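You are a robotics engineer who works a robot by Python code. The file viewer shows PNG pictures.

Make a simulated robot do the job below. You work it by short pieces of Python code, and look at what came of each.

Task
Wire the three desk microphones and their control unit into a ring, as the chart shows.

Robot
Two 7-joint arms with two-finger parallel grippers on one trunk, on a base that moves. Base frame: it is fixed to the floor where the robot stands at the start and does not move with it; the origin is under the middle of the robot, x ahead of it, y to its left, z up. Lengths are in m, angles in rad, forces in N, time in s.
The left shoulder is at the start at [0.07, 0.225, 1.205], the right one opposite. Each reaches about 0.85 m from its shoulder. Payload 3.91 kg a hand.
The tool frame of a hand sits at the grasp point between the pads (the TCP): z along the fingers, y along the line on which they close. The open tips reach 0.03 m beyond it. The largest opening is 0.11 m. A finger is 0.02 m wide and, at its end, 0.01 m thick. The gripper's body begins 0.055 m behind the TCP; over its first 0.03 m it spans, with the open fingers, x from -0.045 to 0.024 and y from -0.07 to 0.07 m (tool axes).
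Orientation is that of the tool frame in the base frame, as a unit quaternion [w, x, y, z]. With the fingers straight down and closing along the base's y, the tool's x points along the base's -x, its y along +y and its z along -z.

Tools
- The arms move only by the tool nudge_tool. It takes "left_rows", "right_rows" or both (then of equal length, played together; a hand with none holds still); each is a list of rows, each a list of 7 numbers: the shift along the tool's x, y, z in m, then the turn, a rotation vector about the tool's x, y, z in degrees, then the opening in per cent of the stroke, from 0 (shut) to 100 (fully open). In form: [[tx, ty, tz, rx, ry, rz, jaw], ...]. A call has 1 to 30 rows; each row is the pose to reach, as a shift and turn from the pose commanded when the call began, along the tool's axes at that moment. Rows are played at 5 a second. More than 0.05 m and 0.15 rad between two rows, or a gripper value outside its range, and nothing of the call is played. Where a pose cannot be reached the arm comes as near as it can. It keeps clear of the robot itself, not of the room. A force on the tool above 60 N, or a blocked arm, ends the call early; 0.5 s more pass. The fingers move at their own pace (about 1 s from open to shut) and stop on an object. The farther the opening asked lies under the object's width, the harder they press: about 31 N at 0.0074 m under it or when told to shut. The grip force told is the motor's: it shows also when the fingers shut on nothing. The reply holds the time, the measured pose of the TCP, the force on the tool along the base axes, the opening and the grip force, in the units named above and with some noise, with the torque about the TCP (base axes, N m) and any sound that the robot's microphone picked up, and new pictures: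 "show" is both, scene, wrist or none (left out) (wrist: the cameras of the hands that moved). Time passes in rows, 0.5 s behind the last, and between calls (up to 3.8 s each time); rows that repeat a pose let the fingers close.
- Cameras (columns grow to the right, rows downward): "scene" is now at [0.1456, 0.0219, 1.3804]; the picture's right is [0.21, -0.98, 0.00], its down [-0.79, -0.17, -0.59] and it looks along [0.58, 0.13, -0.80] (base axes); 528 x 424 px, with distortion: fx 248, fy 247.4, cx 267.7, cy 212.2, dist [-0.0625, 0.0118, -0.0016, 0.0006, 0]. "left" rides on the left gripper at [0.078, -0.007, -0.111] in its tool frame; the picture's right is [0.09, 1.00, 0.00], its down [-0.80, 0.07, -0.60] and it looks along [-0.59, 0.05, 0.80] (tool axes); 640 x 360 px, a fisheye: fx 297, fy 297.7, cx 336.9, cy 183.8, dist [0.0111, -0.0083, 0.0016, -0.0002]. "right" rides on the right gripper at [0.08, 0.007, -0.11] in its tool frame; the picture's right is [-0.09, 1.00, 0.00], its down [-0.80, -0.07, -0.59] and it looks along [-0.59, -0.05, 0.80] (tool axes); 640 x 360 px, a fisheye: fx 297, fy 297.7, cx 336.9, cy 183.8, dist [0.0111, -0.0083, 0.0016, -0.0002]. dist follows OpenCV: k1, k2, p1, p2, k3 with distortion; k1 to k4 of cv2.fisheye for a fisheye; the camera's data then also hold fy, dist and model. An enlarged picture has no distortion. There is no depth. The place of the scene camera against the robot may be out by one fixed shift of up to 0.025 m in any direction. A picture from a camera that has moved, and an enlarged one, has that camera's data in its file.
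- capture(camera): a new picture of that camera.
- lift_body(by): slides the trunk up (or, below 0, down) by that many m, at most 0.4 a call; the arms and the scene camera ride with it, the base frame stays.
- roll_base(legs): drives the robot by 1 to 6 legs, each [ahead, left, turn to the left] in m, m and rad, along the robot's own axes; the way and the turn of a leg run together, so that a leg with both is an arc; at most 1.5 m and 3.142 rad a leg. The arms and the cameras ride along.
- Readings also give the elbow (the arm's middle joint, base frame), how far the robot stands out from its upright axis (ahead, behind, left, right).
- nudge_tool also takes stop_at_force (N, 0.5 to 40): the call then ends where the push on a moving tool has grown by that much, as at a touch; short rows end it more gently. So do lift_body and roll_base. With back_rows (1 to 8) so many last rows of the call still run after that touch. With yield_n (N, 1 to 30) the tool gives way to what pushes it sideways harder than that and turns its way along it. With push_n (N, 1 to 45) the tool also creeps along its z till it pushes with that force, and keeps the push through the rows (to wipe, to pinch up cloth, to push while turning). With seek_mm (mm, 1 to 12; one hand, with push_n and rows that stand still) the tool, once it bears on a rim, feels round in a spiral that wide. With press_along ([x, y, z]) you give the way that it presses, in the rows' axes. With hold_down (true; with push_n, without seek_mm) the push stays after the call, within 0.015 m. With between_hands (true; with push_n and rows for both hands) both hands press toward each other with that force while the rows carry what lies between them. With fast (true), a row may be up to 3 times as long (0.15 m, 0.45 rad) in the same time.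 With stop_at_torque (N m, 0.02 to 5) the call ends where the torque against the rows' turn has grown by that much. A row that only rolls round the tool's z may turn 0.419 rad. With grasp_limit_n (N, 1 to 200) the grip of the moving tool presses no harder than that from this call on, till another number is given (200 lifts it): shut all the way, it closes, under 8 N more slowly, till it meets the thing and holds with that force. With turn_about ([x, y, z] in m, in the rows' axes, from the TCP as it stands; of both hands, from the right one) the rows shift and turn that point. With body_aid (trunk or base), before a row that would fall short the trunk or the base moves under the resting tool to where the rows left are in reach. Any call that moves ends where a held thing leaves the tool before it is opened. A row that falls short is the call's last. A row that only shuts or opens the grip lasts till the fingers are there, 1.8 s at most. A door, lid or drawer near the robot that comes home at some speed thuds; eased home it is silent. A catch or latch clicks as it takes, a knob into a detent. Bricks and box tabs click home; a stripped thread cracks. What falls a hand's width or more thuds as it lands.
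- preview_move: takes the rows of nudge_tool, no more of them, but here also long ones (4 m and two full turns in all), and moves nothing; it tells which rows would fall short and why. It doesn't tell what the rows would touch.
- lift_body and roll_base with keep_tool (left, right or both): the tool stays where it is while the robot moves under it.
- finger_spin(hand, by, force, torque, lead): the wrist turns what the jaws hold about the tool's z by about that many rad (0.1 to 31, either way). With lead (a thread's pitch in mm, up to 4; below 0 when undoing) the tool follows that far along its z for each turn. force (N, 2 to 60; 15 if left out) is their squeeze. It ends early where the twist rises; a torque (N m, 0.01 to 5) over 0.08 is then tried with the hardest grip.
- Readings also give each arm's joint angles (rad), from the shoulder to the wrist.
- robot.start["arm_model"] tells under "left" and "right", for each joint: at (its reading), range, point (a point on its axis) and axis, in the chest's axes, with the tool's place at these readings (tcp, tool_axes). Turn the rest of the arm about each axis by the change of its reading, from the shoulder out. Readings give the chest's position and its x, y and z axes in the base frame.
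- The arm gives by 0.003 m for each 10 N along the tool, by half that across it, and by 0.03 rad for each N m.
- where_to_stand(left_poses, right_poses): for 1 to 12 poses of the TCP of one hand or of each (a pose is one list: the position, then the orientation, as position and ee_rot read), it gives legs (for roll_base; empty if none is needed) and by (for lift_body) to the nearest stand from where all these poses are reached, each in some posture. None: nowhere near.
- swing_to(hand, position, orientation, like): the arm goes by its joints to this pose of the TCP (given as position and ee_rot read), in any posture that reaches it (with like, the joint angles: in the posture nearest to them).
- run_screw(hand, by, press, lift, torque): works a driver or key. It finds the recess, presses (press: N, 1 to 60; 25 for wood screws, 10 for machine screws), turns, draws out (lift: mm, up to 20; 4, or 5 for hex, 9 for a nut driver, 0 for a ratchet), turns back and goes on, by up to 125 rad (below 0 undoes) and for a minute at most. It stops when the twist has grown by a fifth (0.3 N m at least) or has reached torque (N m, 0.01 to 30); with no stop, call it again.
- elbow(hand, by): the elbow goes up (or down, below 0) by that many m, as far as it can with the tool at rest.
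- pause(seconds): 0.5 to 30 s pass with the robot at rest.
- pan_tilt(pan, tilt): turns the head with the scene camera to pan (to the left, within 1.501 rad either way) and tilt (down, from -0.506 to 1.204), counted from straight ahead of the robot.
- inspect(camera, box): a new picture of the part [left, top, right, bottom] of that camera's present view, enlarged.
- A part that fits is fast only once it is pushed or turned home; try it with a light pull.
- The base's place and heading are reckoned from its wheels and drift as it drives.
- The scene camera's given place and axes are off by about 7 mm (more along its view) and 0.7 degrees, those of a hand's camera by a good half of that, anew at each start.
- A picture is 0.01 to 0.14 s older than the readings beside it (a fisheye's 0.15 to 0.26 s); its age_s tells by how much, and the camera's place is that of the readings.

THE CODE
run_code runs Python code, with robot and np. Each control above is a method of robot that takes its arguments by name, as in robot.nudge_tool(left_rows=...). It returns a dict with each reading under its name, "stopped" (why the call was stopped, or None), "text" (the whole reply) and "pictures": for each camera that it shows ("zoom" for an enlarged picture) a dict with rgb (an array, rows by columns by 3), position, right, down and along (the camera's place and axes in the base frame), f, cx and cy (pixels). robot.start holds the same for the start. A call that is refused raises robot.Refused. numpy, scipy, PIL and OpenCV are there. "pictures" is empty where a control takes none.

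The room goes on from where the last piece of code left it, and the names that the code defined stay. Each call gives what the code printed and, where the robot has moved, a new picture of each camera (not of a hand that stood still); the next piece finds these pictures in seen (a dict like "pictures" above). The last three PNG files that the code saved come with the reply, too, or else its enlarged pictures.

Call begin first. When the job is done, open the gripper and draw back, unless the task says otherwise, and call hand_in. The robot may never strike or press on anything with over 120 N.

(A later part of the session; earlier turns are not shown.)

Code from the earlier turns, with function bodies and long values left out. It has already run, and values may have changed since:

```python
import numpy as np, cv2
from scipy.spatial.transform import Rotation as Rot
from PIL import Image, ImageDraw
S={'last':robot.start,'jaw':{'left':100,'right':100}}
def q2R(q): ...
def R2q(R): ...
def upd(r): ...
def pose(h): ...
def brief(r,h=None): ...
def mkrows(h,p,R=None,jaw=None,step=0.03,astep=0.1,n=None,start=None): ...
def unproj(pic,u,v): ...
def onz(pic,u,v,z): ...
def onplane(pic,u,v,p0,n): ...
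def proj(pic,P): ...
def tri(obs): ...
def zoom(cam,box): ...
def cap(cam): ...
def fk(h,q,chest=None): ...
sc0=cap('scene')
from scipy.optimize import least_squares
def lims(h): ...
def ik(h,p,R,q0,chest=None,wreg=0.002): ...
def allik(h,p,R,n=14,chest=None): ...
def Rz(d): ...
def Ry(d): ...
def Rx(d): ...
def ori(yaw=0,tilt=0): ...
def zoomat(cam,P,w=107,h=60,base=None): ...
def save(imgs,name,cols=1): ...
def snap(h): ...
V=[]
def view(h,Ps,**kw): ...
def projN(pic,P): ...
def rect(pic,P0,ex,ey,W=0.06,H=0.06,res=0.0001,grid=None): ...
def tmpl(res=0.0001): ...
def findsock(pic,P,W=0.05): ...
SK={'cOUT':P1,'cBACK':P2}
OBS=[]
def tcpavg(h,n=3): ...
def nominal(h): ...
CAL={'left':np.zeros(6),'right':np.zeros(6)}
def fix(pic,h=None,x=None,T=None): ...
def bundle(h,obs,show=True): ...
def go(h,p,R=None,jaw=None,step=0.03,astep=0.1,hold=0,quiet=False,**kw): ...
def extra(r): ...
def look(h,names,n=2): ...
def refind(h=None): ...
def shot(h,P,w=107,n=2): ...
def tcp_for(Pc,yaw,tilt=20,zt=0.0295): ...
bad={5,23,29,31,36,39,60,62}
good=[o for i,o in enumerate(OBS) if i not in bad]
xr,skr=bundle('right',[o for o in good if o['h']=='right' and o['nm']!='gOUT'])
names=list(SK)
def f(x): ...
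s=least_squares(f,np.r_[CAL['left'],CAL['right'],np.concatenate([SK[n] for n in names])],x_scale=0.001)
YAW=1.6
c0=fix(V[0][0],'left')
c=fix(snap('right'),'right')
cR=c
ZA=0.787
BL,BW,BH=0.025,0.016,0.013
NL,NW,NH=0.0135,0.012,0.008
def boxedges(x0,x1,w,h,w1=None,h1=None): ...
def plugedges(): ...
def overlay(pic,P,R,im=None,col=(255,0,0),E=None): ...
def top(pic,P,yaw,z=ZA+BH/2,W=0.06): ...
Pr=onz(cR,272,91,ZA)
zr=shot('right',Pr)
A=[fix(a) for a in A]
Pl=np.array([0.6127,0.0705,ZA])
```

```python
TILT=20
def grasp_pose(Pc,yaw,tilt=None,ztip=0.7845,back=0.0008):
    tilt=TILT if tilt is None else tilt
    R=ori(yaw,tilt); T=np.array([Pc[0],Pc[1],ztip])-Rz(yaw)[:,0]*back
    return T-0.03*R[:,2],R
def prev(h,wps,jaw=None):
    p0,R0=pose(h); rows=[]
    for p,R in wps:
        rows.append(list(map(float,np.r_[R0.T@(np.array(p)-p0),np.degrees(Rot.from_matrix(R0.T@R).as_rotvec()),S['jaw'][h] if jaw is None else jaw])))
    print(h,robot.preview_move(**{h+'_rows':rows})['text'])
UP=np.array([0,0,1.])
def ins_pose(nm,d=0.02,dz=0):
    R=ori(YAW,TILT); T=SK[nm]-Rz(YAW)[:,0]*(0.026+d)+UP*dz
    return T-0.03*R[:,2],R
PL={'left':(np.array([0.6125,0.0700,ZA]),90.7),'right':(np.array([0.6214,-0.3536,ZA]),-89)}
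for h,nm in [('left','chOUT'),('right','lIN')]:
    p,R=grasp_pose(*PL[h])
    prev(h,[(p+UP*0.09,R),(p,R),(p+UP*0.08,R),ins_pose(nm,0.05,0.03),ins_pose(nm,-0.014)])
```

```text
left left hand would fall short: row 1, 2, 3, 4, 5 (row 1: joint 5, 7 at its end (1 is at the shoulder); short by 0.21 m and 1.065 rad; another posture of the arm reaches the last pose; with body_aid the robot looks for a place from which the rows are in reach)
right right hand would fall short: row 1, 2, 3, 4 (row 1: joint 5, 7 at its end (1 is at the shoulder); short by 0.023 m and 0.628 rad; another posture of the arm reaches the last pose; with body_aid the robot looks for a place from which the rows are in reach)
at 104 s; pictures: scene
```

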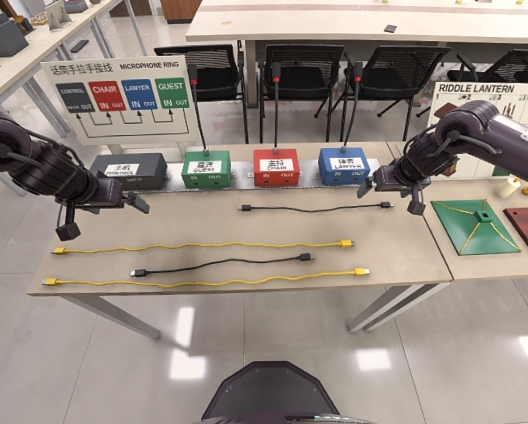

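```python
for h in ['left','right']:
    print(h,S['last'][h+'_joint angles'],S['last'][h+'_elbow'])
    r=upd(robot.elbow(hand=h,by=-0.2));extra(r)
    print(h,r[h+'_joint angles'],r[h+'_elbow'])
for h,nm in [('left','chOUT'),('right','lIN')]:
    p,R=grasp_pose(*PL[h])
    prev(h,[(p+UP*0.09,R),(p,R),(p+UP*0.08,R),ins_pose(nm,0.05,0.03),ins_pose(nm,-0.014)])
```

```text
left [1.583, 1.312, -1.559, 1.925, -1.297, -0.187, 2.159] [0.1651, 0.5094, 1.1963]
  !! left hand out of reach, approached as far as the arm can: row 1
left [1.588, 1.309, -1.527, 1.925, -1.332, -0.175, 2.166] [0.1651, 0.5117, 1.1881]
right [1.504, 0.983, -1.581, 1.606, -1.21, -0.243, 2.147] [0.2526, -0.4661, 1.1728]
  !! right hand out of reach, approached as far as the arm can: row 1
right [1.056, 0.906, -0.935, 1.548, -1.443, -0.489, 2.009] [0.246, -0.4512, 1.0953]
left left hand would fall short: row 1, 2, 3, 4, 5 (row 1: joint 5, 7 at its end (1 is at the shoulder); short by 0.211 m and 1.065 rad; the last pose is in reach with the trunk moved by -0.05 m; with body_aid the robot looks for a place from which the rows are in reach)
right right hand would fall short: row 1, 2, 3, 4 (row 1: joint 5, 7 at its end (1 is at the shoulder); short by 0.024 m and 0.646 rad; another posture of the arm reaches the last pose; with body_aid the robot looks for a place from which the rows are in reach)
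at 107 s; pictures: scene
```

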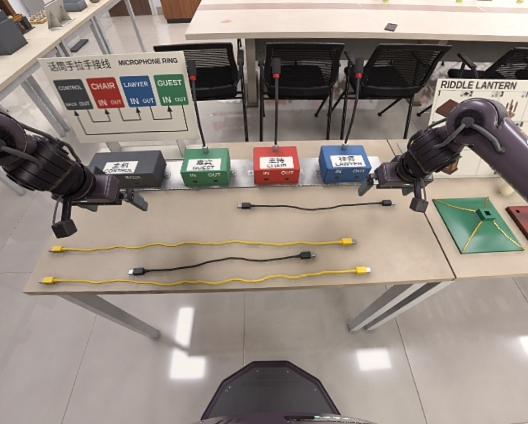

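```python
def pathinfo(h,q1):
    q0=np.array(S['last'][h+'_joint angles'])
    for t in np.linspace(0,1,7):
        P,T,pts=fk(h,q0+(q1-q0)*t); print('   ',round(t,2),'tip',P+T[:,2]*0.03,'cam',P+T@np.array([0.09,0,-0.11]),'wrist',pts[5],'elb',pts[3])
QB=np.array([0.6,0.2,-0.3,1.2,0.3,-1.65,1.3])
HV={}
for h in ['left','right']:
    p,R=grasp_pose(*PL[h]); p=p+UP*0.12+np.array([-0.03,0.04 if h=='left' else 0,0])
    q,e,m=ik(h,p,R,QB);print(h,p,q,e,m); HV[h]=(p,R,q); pathinfo(h,q)
```

```text
left [0.5826 0.0989 0.9327] [ 0.7726 -0.0379 -0.5051  1.2188  0.     -2.0071  1.9599] 0.04019985148746673 1.509903313490213e-14
    0.0 tip [0.5084 0.3475 0.9271] cam [0.375  0.3476 1.0267] wrist [0.4313 0.3481 1.1332] elb [0.1686 0.5076 1.189 ]
    0.17 tip [0.6303 0.2829 0.977 ] cam [0.4704 0.2819 1.023 ] wrist [0.4854 0.2801 1.1425] elb [0.2287 0.4791 1.1722]
    0.33 tip [0.7098 0.2169 1.0316] cam [0.5443 0.1992 1.0313] wrist [0.5244 0.208  1.1497] elb [0.277  0.4383 1.1412]
    0.5 tip [0.7479 0.1785 1.0622] cam [0.5926 0.1218 1.0434] wrist [0.5512 0.1439 1.1544] elb [0.3089 0.3875 1.1008]
    0.67 tip [0.7483 0.1665 1.0421] cam [0.6183 0.0627 1.0452] wrist [0.5713 0.0949 1.1514] elb [0.3221 0.3292 1.057 ]
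    0.83 tip [0.7047 0.1524 0.9697] cam [0.6226 0.0186 1.0251] wrist [0.5876 0.0613 1.1322] elb [0.3166 0.2664 1.0163]
    1.0 tip [0.61   0.1061 0.8811] cam [ 0.6027 -0.0237  0.985 ] wrist [0.5969 0.0363 1.0893] elb [0.2943 0.2019 0.9843]
right [ 0.5912 -0.3425  0.9327] [ 0.641   0.309  -0.1729  1.4219  0.0003 -2.0071  1.5119] 0.009047822593033168 1.5067946890212625e-12
    0.0 tip [ 0.5909 -0.3009  0.8765] cam [ 0.4574 -0.3014  0.9759] wrist [ 0.5135 -0.3012  1.0825] elb [ 0.2502 -0.4533  1.0984]
    0.17 tip [ 0.669  -0.2796  0.9183] cam [ 0.5133 -0.265   0.9753] wrist [ 0.5363 -0.269   1.0934] elb [ 0.2619 -0.4337  1.0768]
    0.33 tip [ 0.7162 -0.2841  0.9618] cam [ 0.5582 -0.2382  0.9869] wrist [ 0.5551 -0.2469  1.1069] elb [ 0.2695 -0.4124  1.0543]
    0.5 tip [ 0.7294 -0.3112  0.9865] cam [ 0.588  -0.2246  1.0009] wrist [ 0.5704 -0.2372  1.1193] elb [ 0.273  -0.3896  1.0316]
    0.67 tip [ 0.7098 -0.3451  0.9805] cam [ 0.6018 -0.2217  1.0088] wrist [ 0.5821 -0.2405  1.126 ] elb [ 0.2725 -0.3657  1.0091]
    0.83 tip [ 0.6622 -0.3651  0.9462] cam [ 0.6015 -0.2228  1.0075] wrist [ 0.5895 -0.2557  1.1227] elb [ 0.2681 -0.3407  0.9876]
    1.0 tip [ 0.5964 -0.3549  0.8993] cam [ 0.5915 -0.2224  0.9999] wrist [ 0.591  -0.2795  1.1059] elb [ 0.26   -0.3149  0.9676]
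at 107 s; pictures: none, as the robot has not moved
```

```python
C0=np.array([0.003,0,1.205])
for dz in [0,0.06,0.12]:
  print('trunk',dz)
  for y in [0.2,0.39]:
    line=[]
    for x in [0.42,0.48,0.54,0.60]:
        p,R=grasp_pose([x,y,ZA],90); o=[]
        for up in (0,0.07):
            q,e,m=ik('left',p+UP*up,R,QB,chest=C0+UP*dz); o.append('%.2f'%m if e<0.002 else ' -- ')
        line.append('/'.join(o))
    print('  pick y',y,line)
  for y in [0.07,0.12,0.25]:
    line=[]
    for x in [0.52,0.58,0.64,0.69]:
        p,R=grasp_pose([x,y,ZA],0,ztip=0.812)
        q,e,m=ik('left',p,R,[0.5,0.1,-0.2,1.2,-0.3,-1.3,0.5],chest=C0+UP*dz); line.append(('%.2f'%m if e<0.002 else ' -- ')+'(j5 %.1f j6 %.1f)'%(q[4],q[5]))
    print('  ins y',y,line)
```

```text
trunk 0
  pick y 0.2 ['0.01/ -- ', '0.05/ -- ', '0.11/ -- ', '0.22/0.05']
  pick y 0.39 ['0.19/0.00', '0.20/0.03', '0.25/0.08', '0.35/0.17']
  ins y 0.07 ['0.39(j5 0.4 j6 -1.6)', '0.40(j5 -0.2 j6 -1.6)', '0.42(j5 -0.8 j6 -1.4)', '0.44(j5 -0.9 j6 -1.2)']
  ins y 0.12 ['0.40(j5 0.5 j6 -1.6)', '0.42(j5 0.1 j6 -1.6)', '0.45(j5 -0.8 j6 -1.4)', '0.50(j5 -0.9 j6 -1.2)']
  ins y 0.25 ['0.40(j5 0.6 j6 -1.6)', '0.39(j5 -0.5 j6 -1.6)', '0.50(j5 -0.8 j6 -1.5)', '0.60(j5 -0.8 j6 -1.3)']
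trunk 0.06
  pick y 0.2 ['0.16/ -- ', '0.20/0.02', '0.27/0.09', '0.40/0.19']
  pick y 0.39 ['0.34/0.16', '0.36/0.18', '0.42/0.23', '0.55/0.32']
  ins y 0.07 ['0.55(j5 -0.6 j6 -1.4)', '0.53(j5 -0.8 j6 -1.3)', '0.52(j5 -0.8 j6 -1.2)', '0.45(j5 -0.7 j6 -1.0)']
  ins y 0.12 ['0.57(j5 -0.7 j6 -1.4)', '0.57(j5 -0.8 j6 -1.3)', '0.58(j5 -0.8 j6 -1.2)', '0.54(j5 -0.8 j6 -1.0)']
  ins y 0.25 ['0.49(j5 -0.8 j6 -1.4)', '0.58(j5 -0.8 j6 -1.3)', '0.64(j5 -0.8 j6 -1.2)', '0.67(j5 -0.8 j6 -1.1)']
trunk 0.12
  pick y 0.2 ['0.33/0.14', '0.37/0.17', '0.46/0.24', '0.39/0.37']
  pick y 0.39 ['0.52/0.32', '0.54/0.33', '0.61/0.38', '0.61/0.52']
  ins y 0.07 ['0.69(j5 -0.7 j6 -1.2)', '0.61(j5 -0.7 j6 -1.1)', '0.53(j5 -0.7 j6 -1.0)', '0.35(j5 -0.4 j6 -0.9)']
  ins y 0.12 ['0.75(j5 -0.7 j6 -1.2)', '0.70(j5 -0.7 j6 -1.1)', '0.60(j5 -0.7 j6 -1.0)', '0.48(j5 -0.6 j6 -0.9)']
  ins y 0.25 ['0.65(j5 -0.8 j6 -1.1)', '0.68(j5 -0.8 j6 -1.0)', '0.72(j5 -0.7 j6 -1.0)', '0.64(j5 -0.6 j6 -0.9)']
at 107 s; pictures: none, as the robot has not moved
```

```python
SK0={k:v.copy() for k,v in SK.items()}
r=upd(robot.lift_body(by=0.12));extra(r)
r=upd(robot.roll_base(legs=[[0,-0.135,0]]));extra(r);brief(r);print(r['robot x, y, heading'],r['chest position'])
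for h,sg in [('left',1),('right',-1)]:
    p=np.array([0.50,-0.135+sg*0.24,0.92]);R=ori(sg*60,20)
    q,e,m=ik(h,p,R,QB);print(h,p,q,e,m); HV[h]=(p,R,q); pathinfo(h,q)
```

```text
left p [0.5    0.2103 1.0712] q [ 0.175  0.     0.985 -0.002] F [-0.6, -0.1, 0.7] T [0.03, 0.0, 0.02] w 0.1102 gf 0.0
right p [ 0.5791 -0.438   1.0207] q [0.175 0.    0.985 0.   ] F [0.0, 0.3, -0.6] T [0.03, -0.02, 0.0] w 0.1099 gf 0.0
stopped None clock 110.9 sound []
[0.0034, -0.1378, 0.001] [0.0046, -0.139, 1.3039]
left [0.5   0.105 0.92 ] [ 0.1755  0.3422 -0.3808  1.7795  0.2034 -1.7661  1.2021] 1.358962431742484e-05 0.24098875094754613
    0.0 tip [0.5071 0.2092 1.047 ] cam [0.3737 0.2093 1.1465] wrist [0.43   0.2097 1.253 ] elb [0.1674 0.3691 1.3078]
    0.17 tip [0.592  0.1313 1.058 ] cam [0.4368 0.1516 1.1148] wrist [0.4589 0.1427 1.2329] elb [0.2092 0.3501 1.2795]
    0.33 tip [0.6447 0.0606 1.0766] cam [0.4806 0.0832 1.0933] wrist [0.4735 0.0798 1.2135] elb [0.2369 0.3248 1.2338]
    0.5 tip [0.6685 0.0302 1.0856] cam [0.5022 0.0275 1.0794] wrist [0.4791 0.0331 1.1975] elb [0.2448 0.294  1.1774]
    0.67 tip [0.6623 0.0471 1.0596] cam [ 0.5032 -0.0017  1.062 ] wrist [0.4815 0.0114 1.1798] elb [0.2304 0.2588 1.1187]
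    0.83 tip [0.612  0.0877 0.9876] cam [ 0.4825 -0.007   1.032 ] wrist [0.4808 0.018  1.1499] elb [0.1941 0.2199 1.0661]
    1.0 tip [0.5051 0.1139 0.8918] cam [ 0.4389 -0.0008  0.9926] wrist [0.4674 0.0488 1.0985] elb [0.1399 0.1783 1.0274]
right [ 0.5   -0.375  0.92 ] [ 0.1916  0.3405 -0.4136  1.7754  0.2006 -1.7766  1.2323] 1.3956921514972064e-05 0.23050101553422664
    0.0 tip [ 0.589  -0.4391  0.9971] cam [ 0.4554 -0.4396  1.0963] wrist [ 0.5113 -0.4395  1.2029] elb [ 0.2486 -0.5912  1.2147]
    0.17 tip [ 0.6377 -0.388   0.9931] cam [ 0.4853 -0.3897  1.0598] wrist [ 0.5159 -0.3908  1.1762] elb [ 0.2503 -0.5724  1.1794]
    0.33 tip [ 0.6635 -0.3576  0.9955] cam [ 0.5029 -0.3446  1.037 ] wrist [ 0.514  -0.3505  1.1567] elb [ 0.2439 -0.5519  1.1434]
    0.5 tip [ 0.6647 -0.3523  0.9915] cam [ 0.5065 -0.311   1.0228] wrist [ 0.5077 -0.322   1.1426] elb [ 0.2295 -0.5301  1.1085]
    0.67 tip [ 0.639  -0.3653  0.9716] cam [ 0.496  -0.2899  1.0116] wrist [ 0.4983 -0.3075  1.1307] elb [ 0.2074 -0.507   1.0765]
    0.83 tip [ 0.5847 -0.3813  0.9352] cam [ 0.4723 -0.2776  1.001 ] wrist [ 0.4856 -0.307   1.117 ] elb [ 0.1785 -0.4829  1.0489]
    1.0 tip [ 0.5051 -0.3839  0.8918] cam [ 0.4389 -0.2692  0.9926] wrist [ 0.4675 -0.3187  1.0985] elb [ 0.144  -0.458   1.0274]
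at 111 s; pictures: scene, right, left
```

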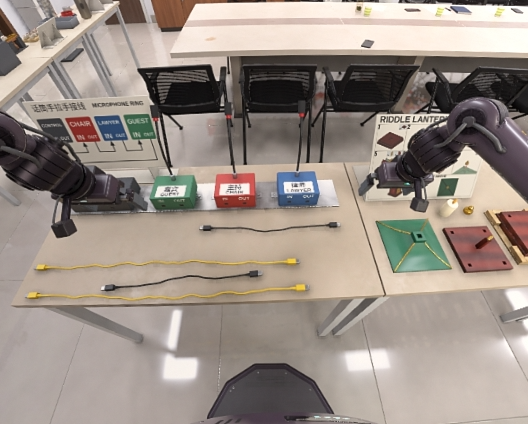

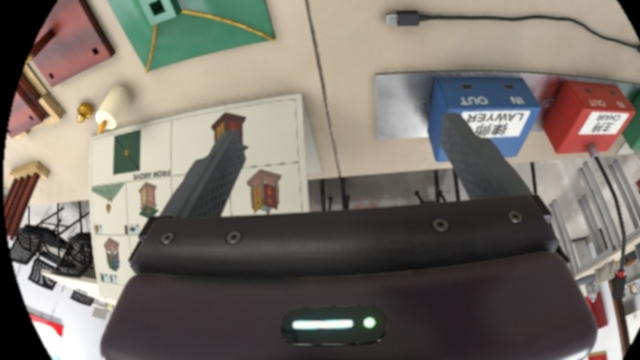

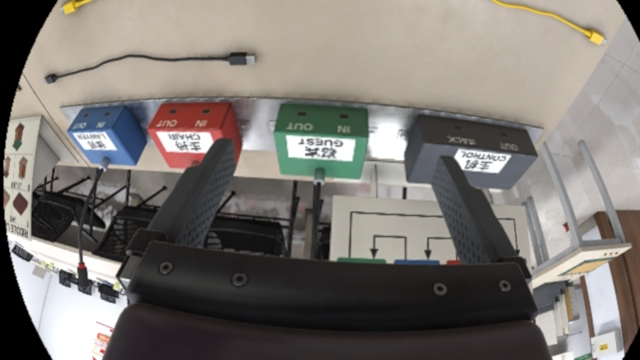

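```python
for h in ['right','left']:
    p,R,q=HV[h]
    r=upd(robot.swing_to(hand=h,position=list(map(float,p)),orientation=R2q(R),like=list(map(float,q))));extra(r);brief(r,h);print(r[h+'_joint angles'])
for h,nm in [('left','chOUT'),('right','lIN')]:
    p,R=grasp_pose(*PL[h])
    prev(h,[(p+UP*0.06,R),(p,R),(p+UP*0.06,R),ins_pose(nm,0.05,0.03),ins_pose(nm,-0.014)])
```

```text
right p [ 0.5012 -0.3752  0.9208] q [ 0.152  0.492  0.852 -0.088] F [1.0, -0.5, -0.6] T [-0.01, 0.03, -0.01] w 0.1099 gf 0.0
stopped None clock 114.3 sound []
[0.19, 0.347, -0.412, 1.787, 0.204, -1.777, 1.227]
left p [0.5002 0.1057 0.9199] q [ 0.15  -0.493  0.853  0.086] F [-0.5, -0.6, -0.7] T [0.02, 0.01, 0.01] w 0.1102 gf 0.1
stopped None clock 117.7 sound []
[0.168, 0.34, -0.368, 1.794, 0.155, -1.768, 1.246]
left every row is in reach
right every row is in reach
at 118 s; pictures: scene, right, left
```

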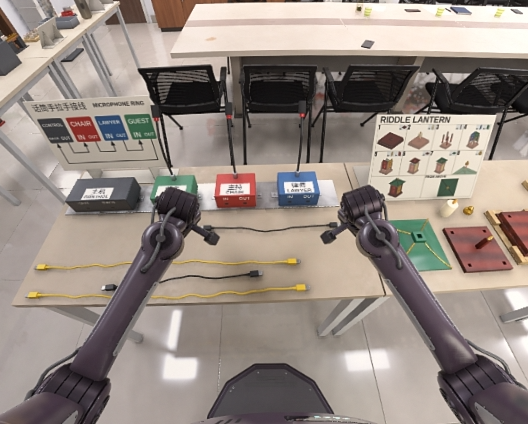

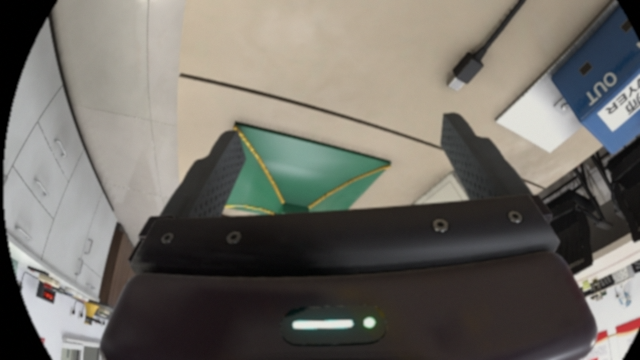

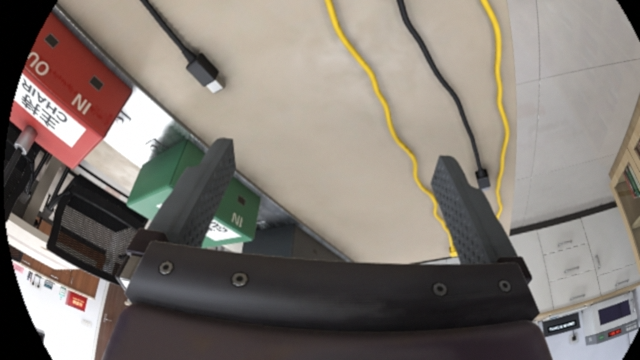

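```python
def go2(tl,tr,jl=None,jr=None,step=0.03,astep=0.1,hold=0,quiet=False,**kw):
    n=max(len(mkrows('left',*tl,step=step,astep=astep)),len(mkrows('right',*tr,step=step,astep=astep)))
    assert n+hold<=30,n
    a=mkrows('left',*tl,jaw=jl,n=n);b=mkrows('right',*tr,jaw=jr,n=n)
    if jl is not None:S['jaw']['left']=jl
    if jr is not None:S['jaw']['right']=jr
    r=upd(robot.nudge_tool(left_rows=a+[a[-1]]*hold,right_rows=b+[b[-1]]*hold,**kw));extra(r)
    r['bad']=bool(r['stopped']) or 'out of reach' in r['text']
    if not quiet: brief(r)
    return r
def hov(h,up): p,R=grasp_pose(*PL[h]); return p+UP*up,R
r=go2(hov('left',0.04),hov('right',0.04),jl=40,jr=40)
def showplugs(hs=('left','right')):
    global ZS
    ZS={h:shot(h,PL[h][0]) for h in hs}
    save([im for h in hs for im in (overlay(ZS[h],PL[h][0],Rz(PL[h][1])),top(ZS[h],*PL[h]))],'a.png',2)
showplugs()
```

```text
left p [0.6121 0.057  0.8526] q [-0.123  0.699 -0.693 -0.124] F [-0.2, -0.6, 0.2] T [-0.03, -0.02, 0.0] w 0.0441 gf 0.1
right p [ 0.6225 -0.3419  0.8533] q [ 0.12   0.691  0.703 -0.122] F [-0.2, -0.6, 0.3] T [-0.03, -0.02, 0.02] w 0.0436 gf 0.1
stopped None clock 119.5 sound []
at 122 s; pictures: scene, right, left, a.png
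```

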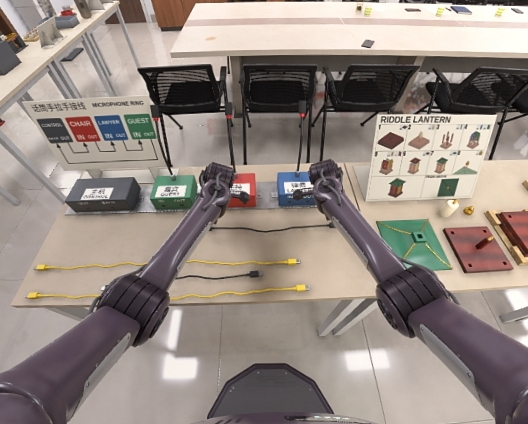

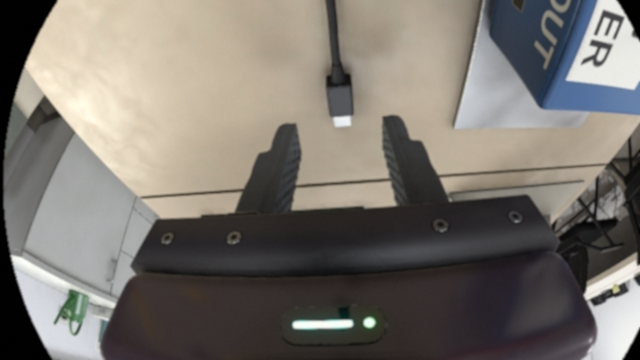

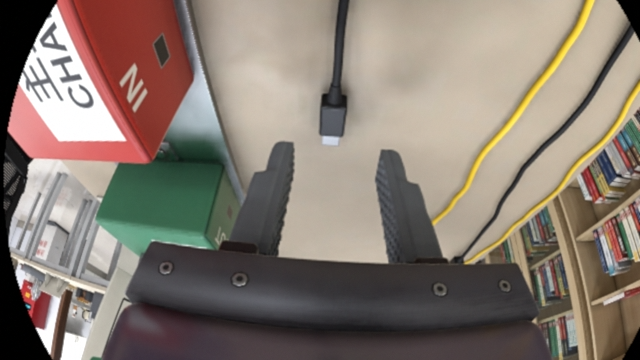

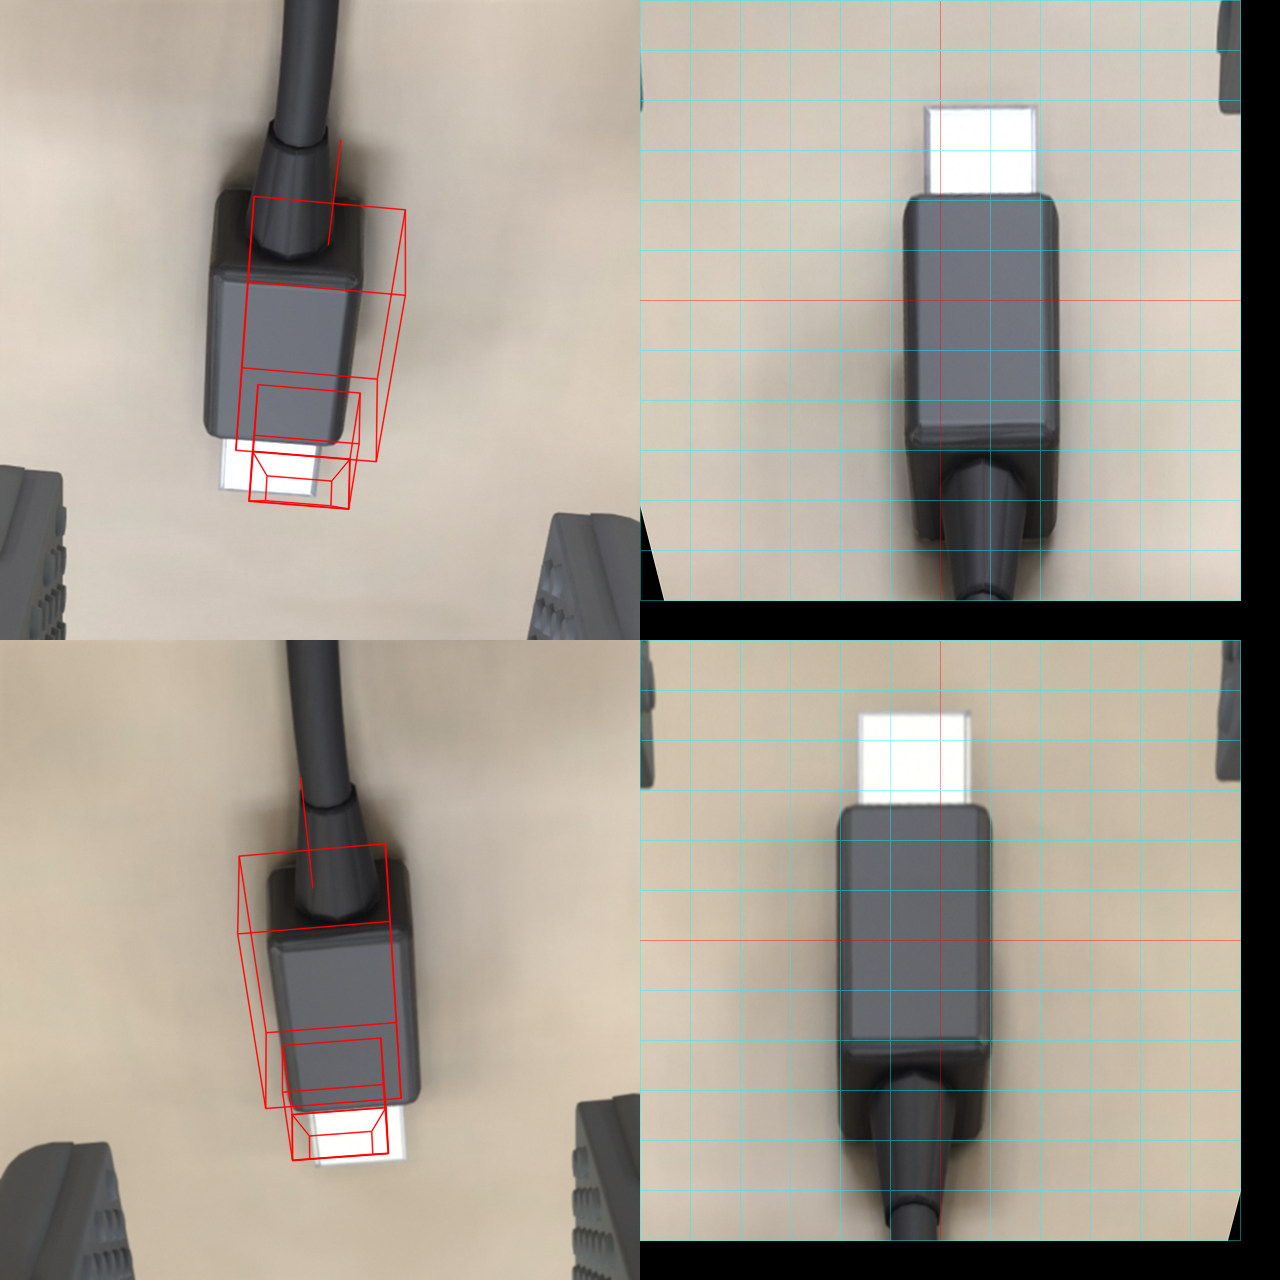

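```python
def adj(h,col,row,dyaw=0):
    P,y=PL[h]; P=P+Rz(y)@np.array([-(row-300)*1e-4,-(col-300)*1e-4,0]); PL[h]=(P,y+dyaw); print(h,PL[h])
adj('left',341,317);adj('right',275,288)
r=go2(hov('left',0.012),hov('right',0.012),jl=32,jr=32,step=0.01)
for h in ['left','right']:
    p,R=hov(h,-0.002)
    r=go(h,p,R,step=0.002,stop_at_force=3)
    p1,R1=pose(h);print('tip',p1+R1[:,2]*0.03)
```

```text
left (array([0.6166, 0.0684, 0.787 ]), 90.7)
right (array([ 0.6239, -0.3548,  0.787 ]), -89)
left p [0.6163 0.0586 0.824 ] q [-0.123  0.699 -0.693 -0.124] F [0.4, 0.1, -0.4] T [0.02, 0.04, 0.01] w 0.0348 gf 0.1
right p [ 0.6214 -0.3423  0.826 ] q [ 0.124  0.69   0.703 -0.118] F [-0.1, 1.0, -1.1] T [-0.01, 0.01, -0.01] w 0.0357 gf 0.1
stopped None clock 123.3 sound []
left p [0.6174 0.0557 0.8119] q [-0.121  0.702 -0.69  -0.126] F [0.9, 0.2, 0.4] T [0.04, -0.02, 0.05] w 0.0348 gf 0.1
stopped None clock 125.1 sound []
tip [0.6171 0.066  0.7837]
  !! stopped in row 8 (right hand): the force on the tool changed by as much as was asked; the commanded pose now lies on the row's line, as far along as the tool got
right p [ 0.6238 -0.3436  0.8121] q [ 0.124  0.692  0.701 -0.123] F [-0.5, -0.4, 1.5] T [-0.01, -0.02, 0.01] w 0.0357 gf 0.0
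stopped stopped in row 8 (right hand): the force on the tool changed by as much as was asked; the commanded pose now lies on the row's line, as far along as the tool got clock 127.4 sound []
tip [ 0.6239 -0.3539  0.7839]
at 127 s; pictures: scene, right, left
```

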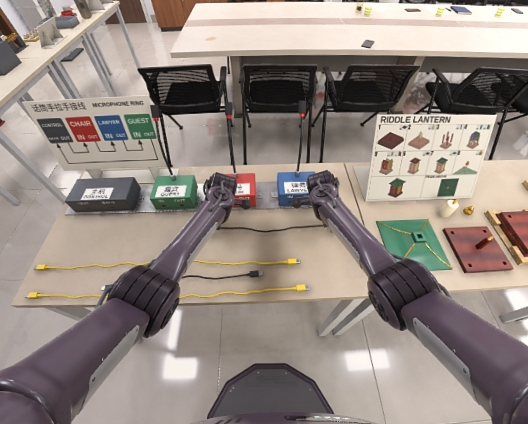

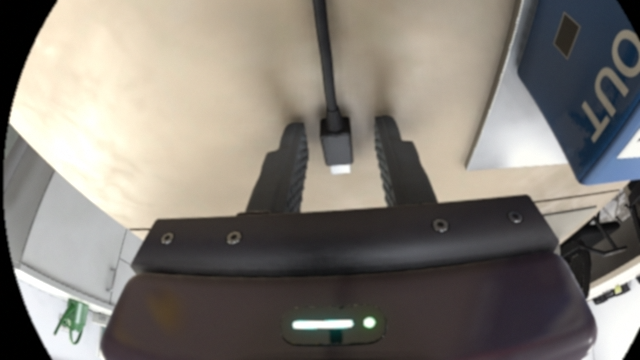

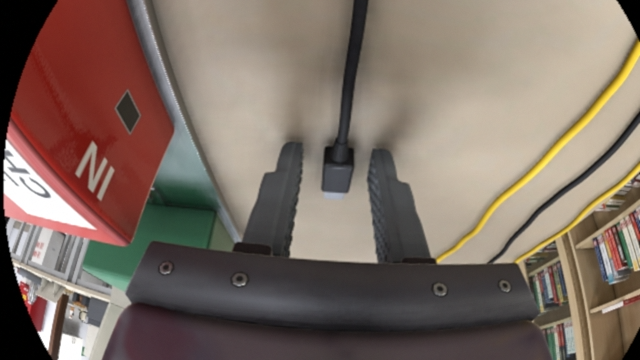

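```python
r=go2(hov('left',0.0),hov('right',0.0),step=0.01)
showplugs()
Image.open('a.png').save('b.png')
r=upd(robot.nudge_tool(left_rows=[[0,0,0,0,0,0,0]],right_rows=[[0,0,0,0,0,0,0]],grasp_limit_n=200));S['jaw']={'left':0,'right':0};extra(r);brief(r)
showplugs()
```

```text
left p [0.6171 0.0591 0.812 ] q [-0.122  0.699 -0.693 -0.126] F [-0.5, 0.0, 0.4] T [-0.01, 0.03, 0.01] w 0.0346 gf 0.1
right p [ 0.6239 -0.3437  0.8121] q [ 0.124  0.691  0.701 -0.122] F [0.6, -0.2, 2.0] T [0.07, 0.03, -0.01] w 0.0357 gf 0.0
stopped None clock 127.9 sound []
left p [0.6153 0.0594 0.8122] q [-0.123  0.699 -0.693 -0.124] F [-0.2, 0.2, 0.6] T [0.0, 0.01, 0.0] w 0.015 gf 31.0
right p [ 0.6237 -0.3439  0.8118] q [ 0.123  0.689  0.704 -0.123] F [-0.2, -0.1, 1.9] T [-0.03, 0.02, 0.0] w 0.0147 gf 31.2
stopped None clock 130.9 sound []
at 133 s; pictures: scene, right, left, b.png, a.png
```

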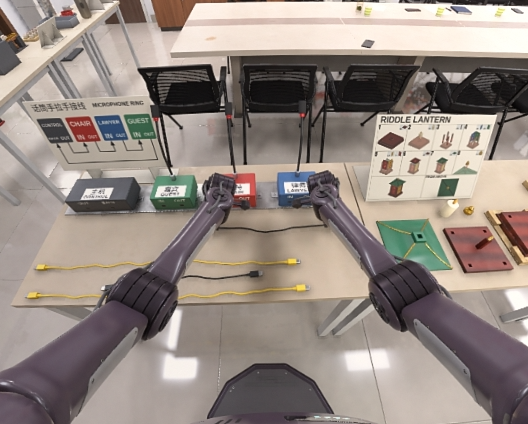

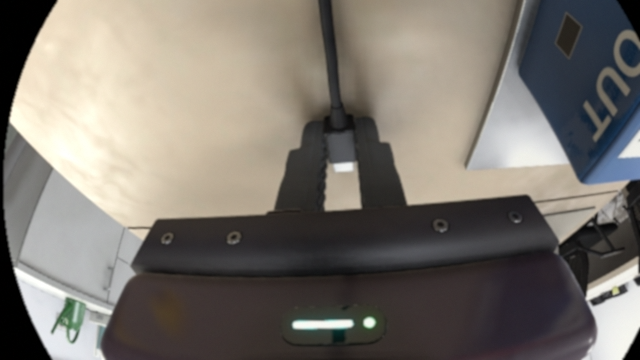

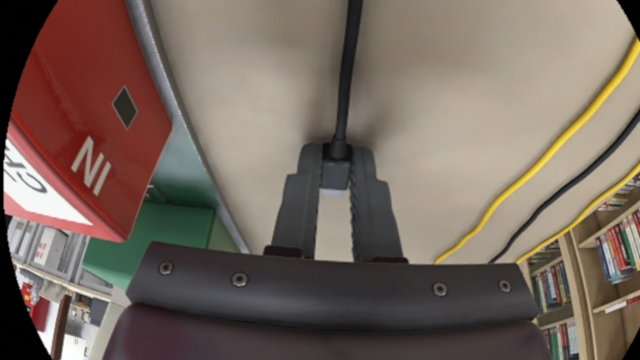

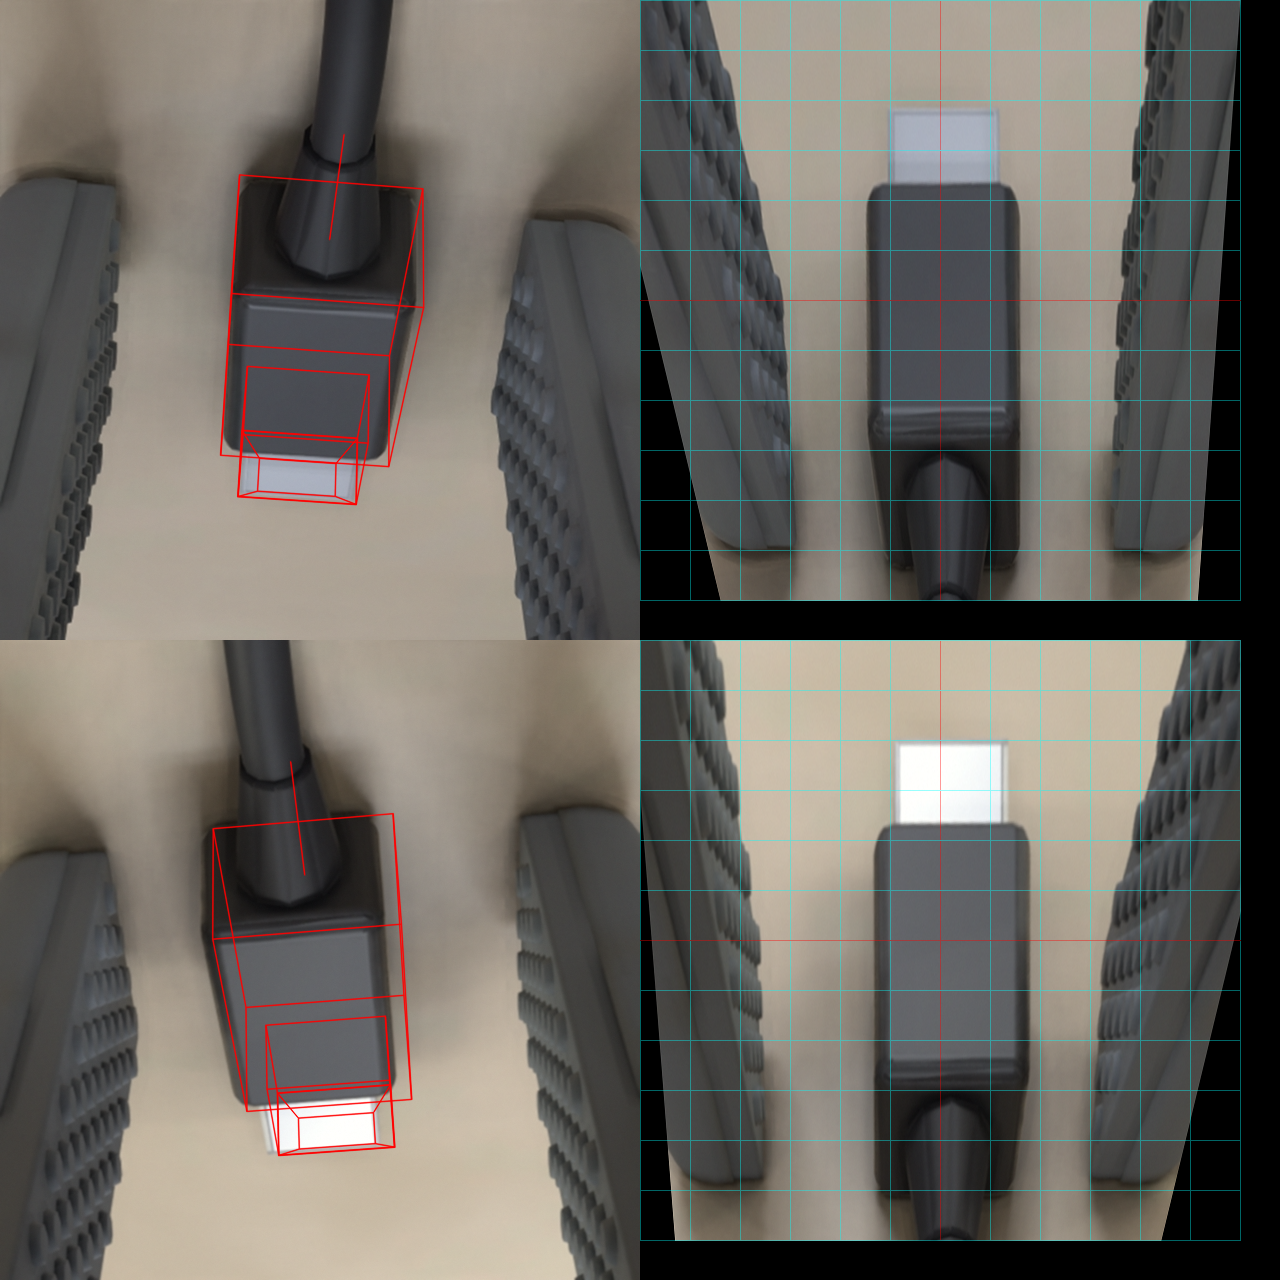

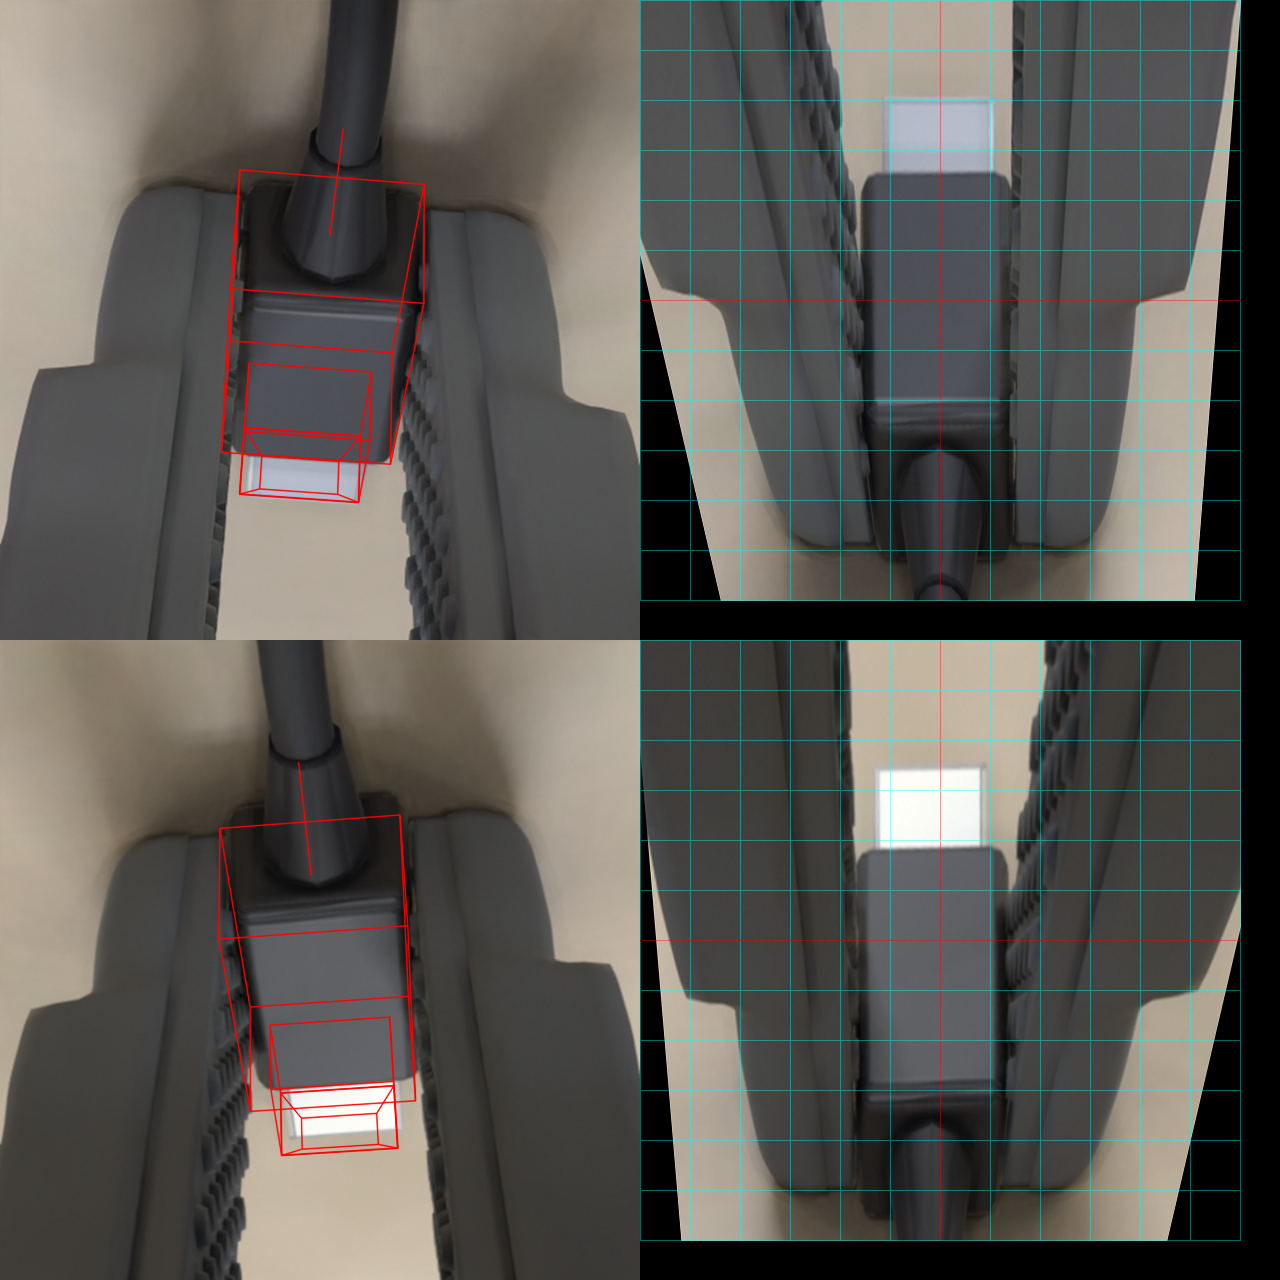

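```python
def jaw(h,v,**kw):
    r=upd(robot.nudge_tool(**{h+'_rows':[[0,0,0,0,0,0,v]]},**kw));S['jaw'][h]=v;extra(r);return r
def grip(h):
    jaw(h,0,grasp_limit_n=6); r=jaw(h,0,grasp_limit_n=200); brief(r,h); return r
jaw('right',22)
adj('right',292,334)
p,R=hov('right',0.0005)
go('right',p-Rz(PL['right'][1])[:,0]*0.0007,R)
grip('right')
showplugs()
```

```text
right (array([ 0.6247, -0.3513,  0.787 ]), -89)
right p [ 0.6253 -0.3395  0.8124] q [ 0.125  0.693  0.7   -0.121] F [-0.3, 0.5, 0.1] T [-0.01, -0.01, 0.0] w 0.0237 gf 0.1
stopped None clock 134.3 sound []
right p [ 0.625  -0.3396  0.8125] q [ 0.126  0.692  0.7   -0.121] F [-0.4, 0.5, -0.6] T [-0.04, 0.03, 0.0] w 0.015 gf 29.9
stopped None clock 136.8 sound []
at 139 s; pictures: scene, right, a.png
```

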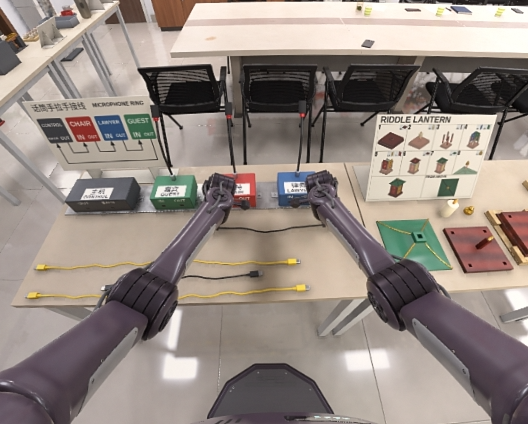

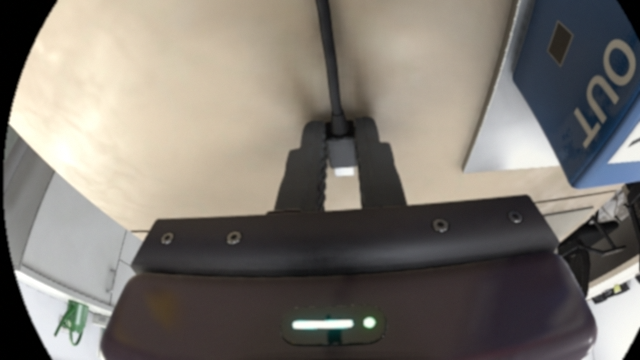

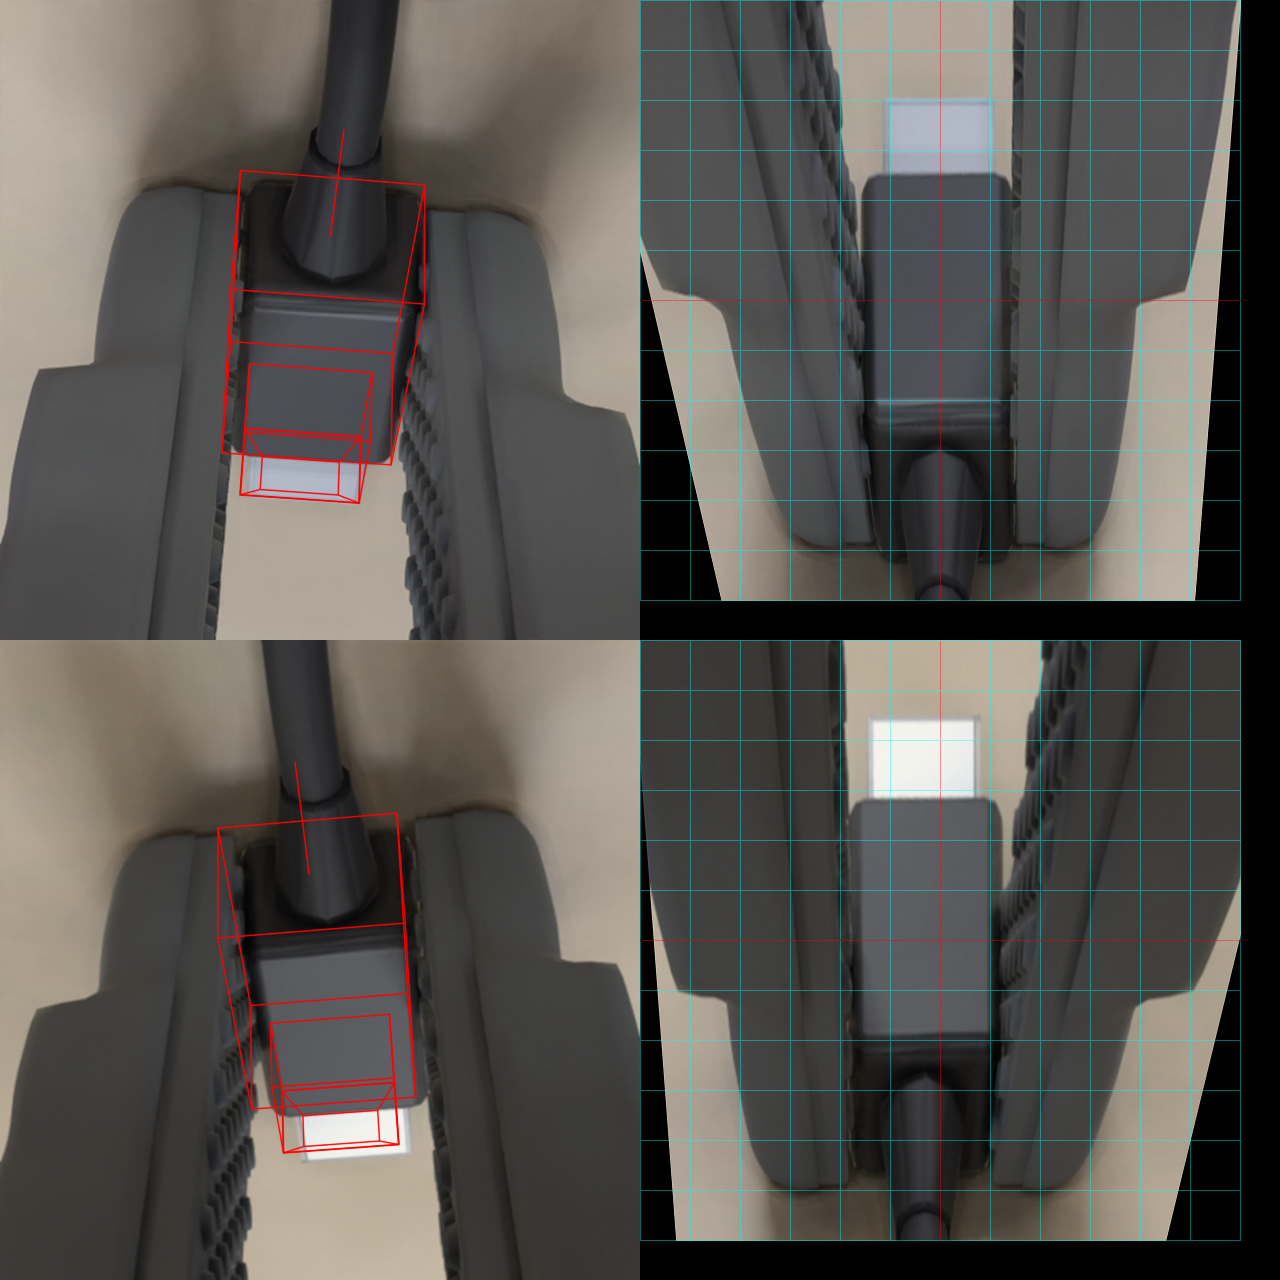

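```python
G={}
def record(h):
    p,R=ZS[h]['tcp']; P,y=PL[h]
    G[h]=(R.T@(P-p),R.T@Rz(y)); print(h,'in tool',G[h][0],Rot.from_matrix(ori(0,TILT)@G[h][1]).as_rotvec()*57.3)
adj('left',296,299);adj('right',285,284,0.3)
record('left');record('right')
def held(h,P,yaw,pitch=0):
    # tool pose that puts the plug's centre at P, heading yaw
    R=Rz(yaw)@Ry(-pitch)@G[h][1].T
    return np.array(P)-R@G[h][0],R
def plugnow(h,T=None):
    p,R=T or pose(h); return p+R@G[h][0],R@G[h][1]
r=go2(held('left',[0.6166,0.06,0.83],90),held('right',[0.6245,-0.343,0.83],-90),step=0.015)
r=go2(held('left',[0.635,0.03,0.835],45),held('right',[0.64,-0.30,0.835],-45),step=0.015,astep=0.07)
r=go2(held('left',[0.645,-0.04,0.825],YAW),held('right',[0.645,-0.26,0.825],YAW),step=0.015,astep=0.07)
print(r['left_joint angles'],r['right_joint angles'])
```

```text
left (array([0.6162, 0.0684, 0.787 ]), 90.7)
right (array([ 0.6262, -0.3529,  0.787 ]), -88.7)
left in tool [ 0.0002 -0.0009  0.0268] [0.0054 0.1239 0.207 ]
right in tool [-0.0038  0.0008  0.0287] [-0.1781  0.0462  0.4454]
left p [0.6178 0.0498 0.8574] q [-0.122  0.697 -0.695 -0.124] F [0.1, -0.4, 0.2] T [0.03, 0.0, -0.02] w 0.015 gf 30.7
right p [ 0.6232 -0.3301  0.8582] q [ 0.125  0.699  0.694 -0.122] F [-0.6, -0.5, 0.4] T [0.02, 0.02, 0.01] w 0.015 gf 29.4
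stopped None clock 139.9 sound []
left p [0.6255 0.0231 0.8584] q [ 0.163 -0.372  0.911  0.065] F [0.7, -0.4, 0.2] T [-0.01, -0.02, 0.0] w 0.015 gf 30.7
right p [ 0.6298 -0.2902  0.8579] q [ 0.159  0.381  0.908 -0.067] F [0.2, -1.3, -0.5] T [0.0, -0.01, 0.0] w 0.015 gf 30.1
stopped None clock 142.8 sound []
left p [ 0.637  -0.0382  0.8515] q [ 0.174 -0.013  0.985  0.003] F [-0.5, -0.2, 0.4] T [-0.01, -0.02, 0.01] w 0.015 gf 31.3
right p [ 0.6331 -0.2606  0.8504] q [ 0.174 -0.007  0.985  0.006] F [0.6, 0.5, -0.8] T [0.0, -0.01, 0.01] w 0.015 gf 29.8
stopped None clock 146.3 sound []
[0.546, 0.077, -0.429, 1.098, -0.417, -1.22, 0.831] [0.503, 0.093, -0.347, 1.143, -0.445, -1.215, 0.74]
at 146 s; pictures: scene, right, left
```

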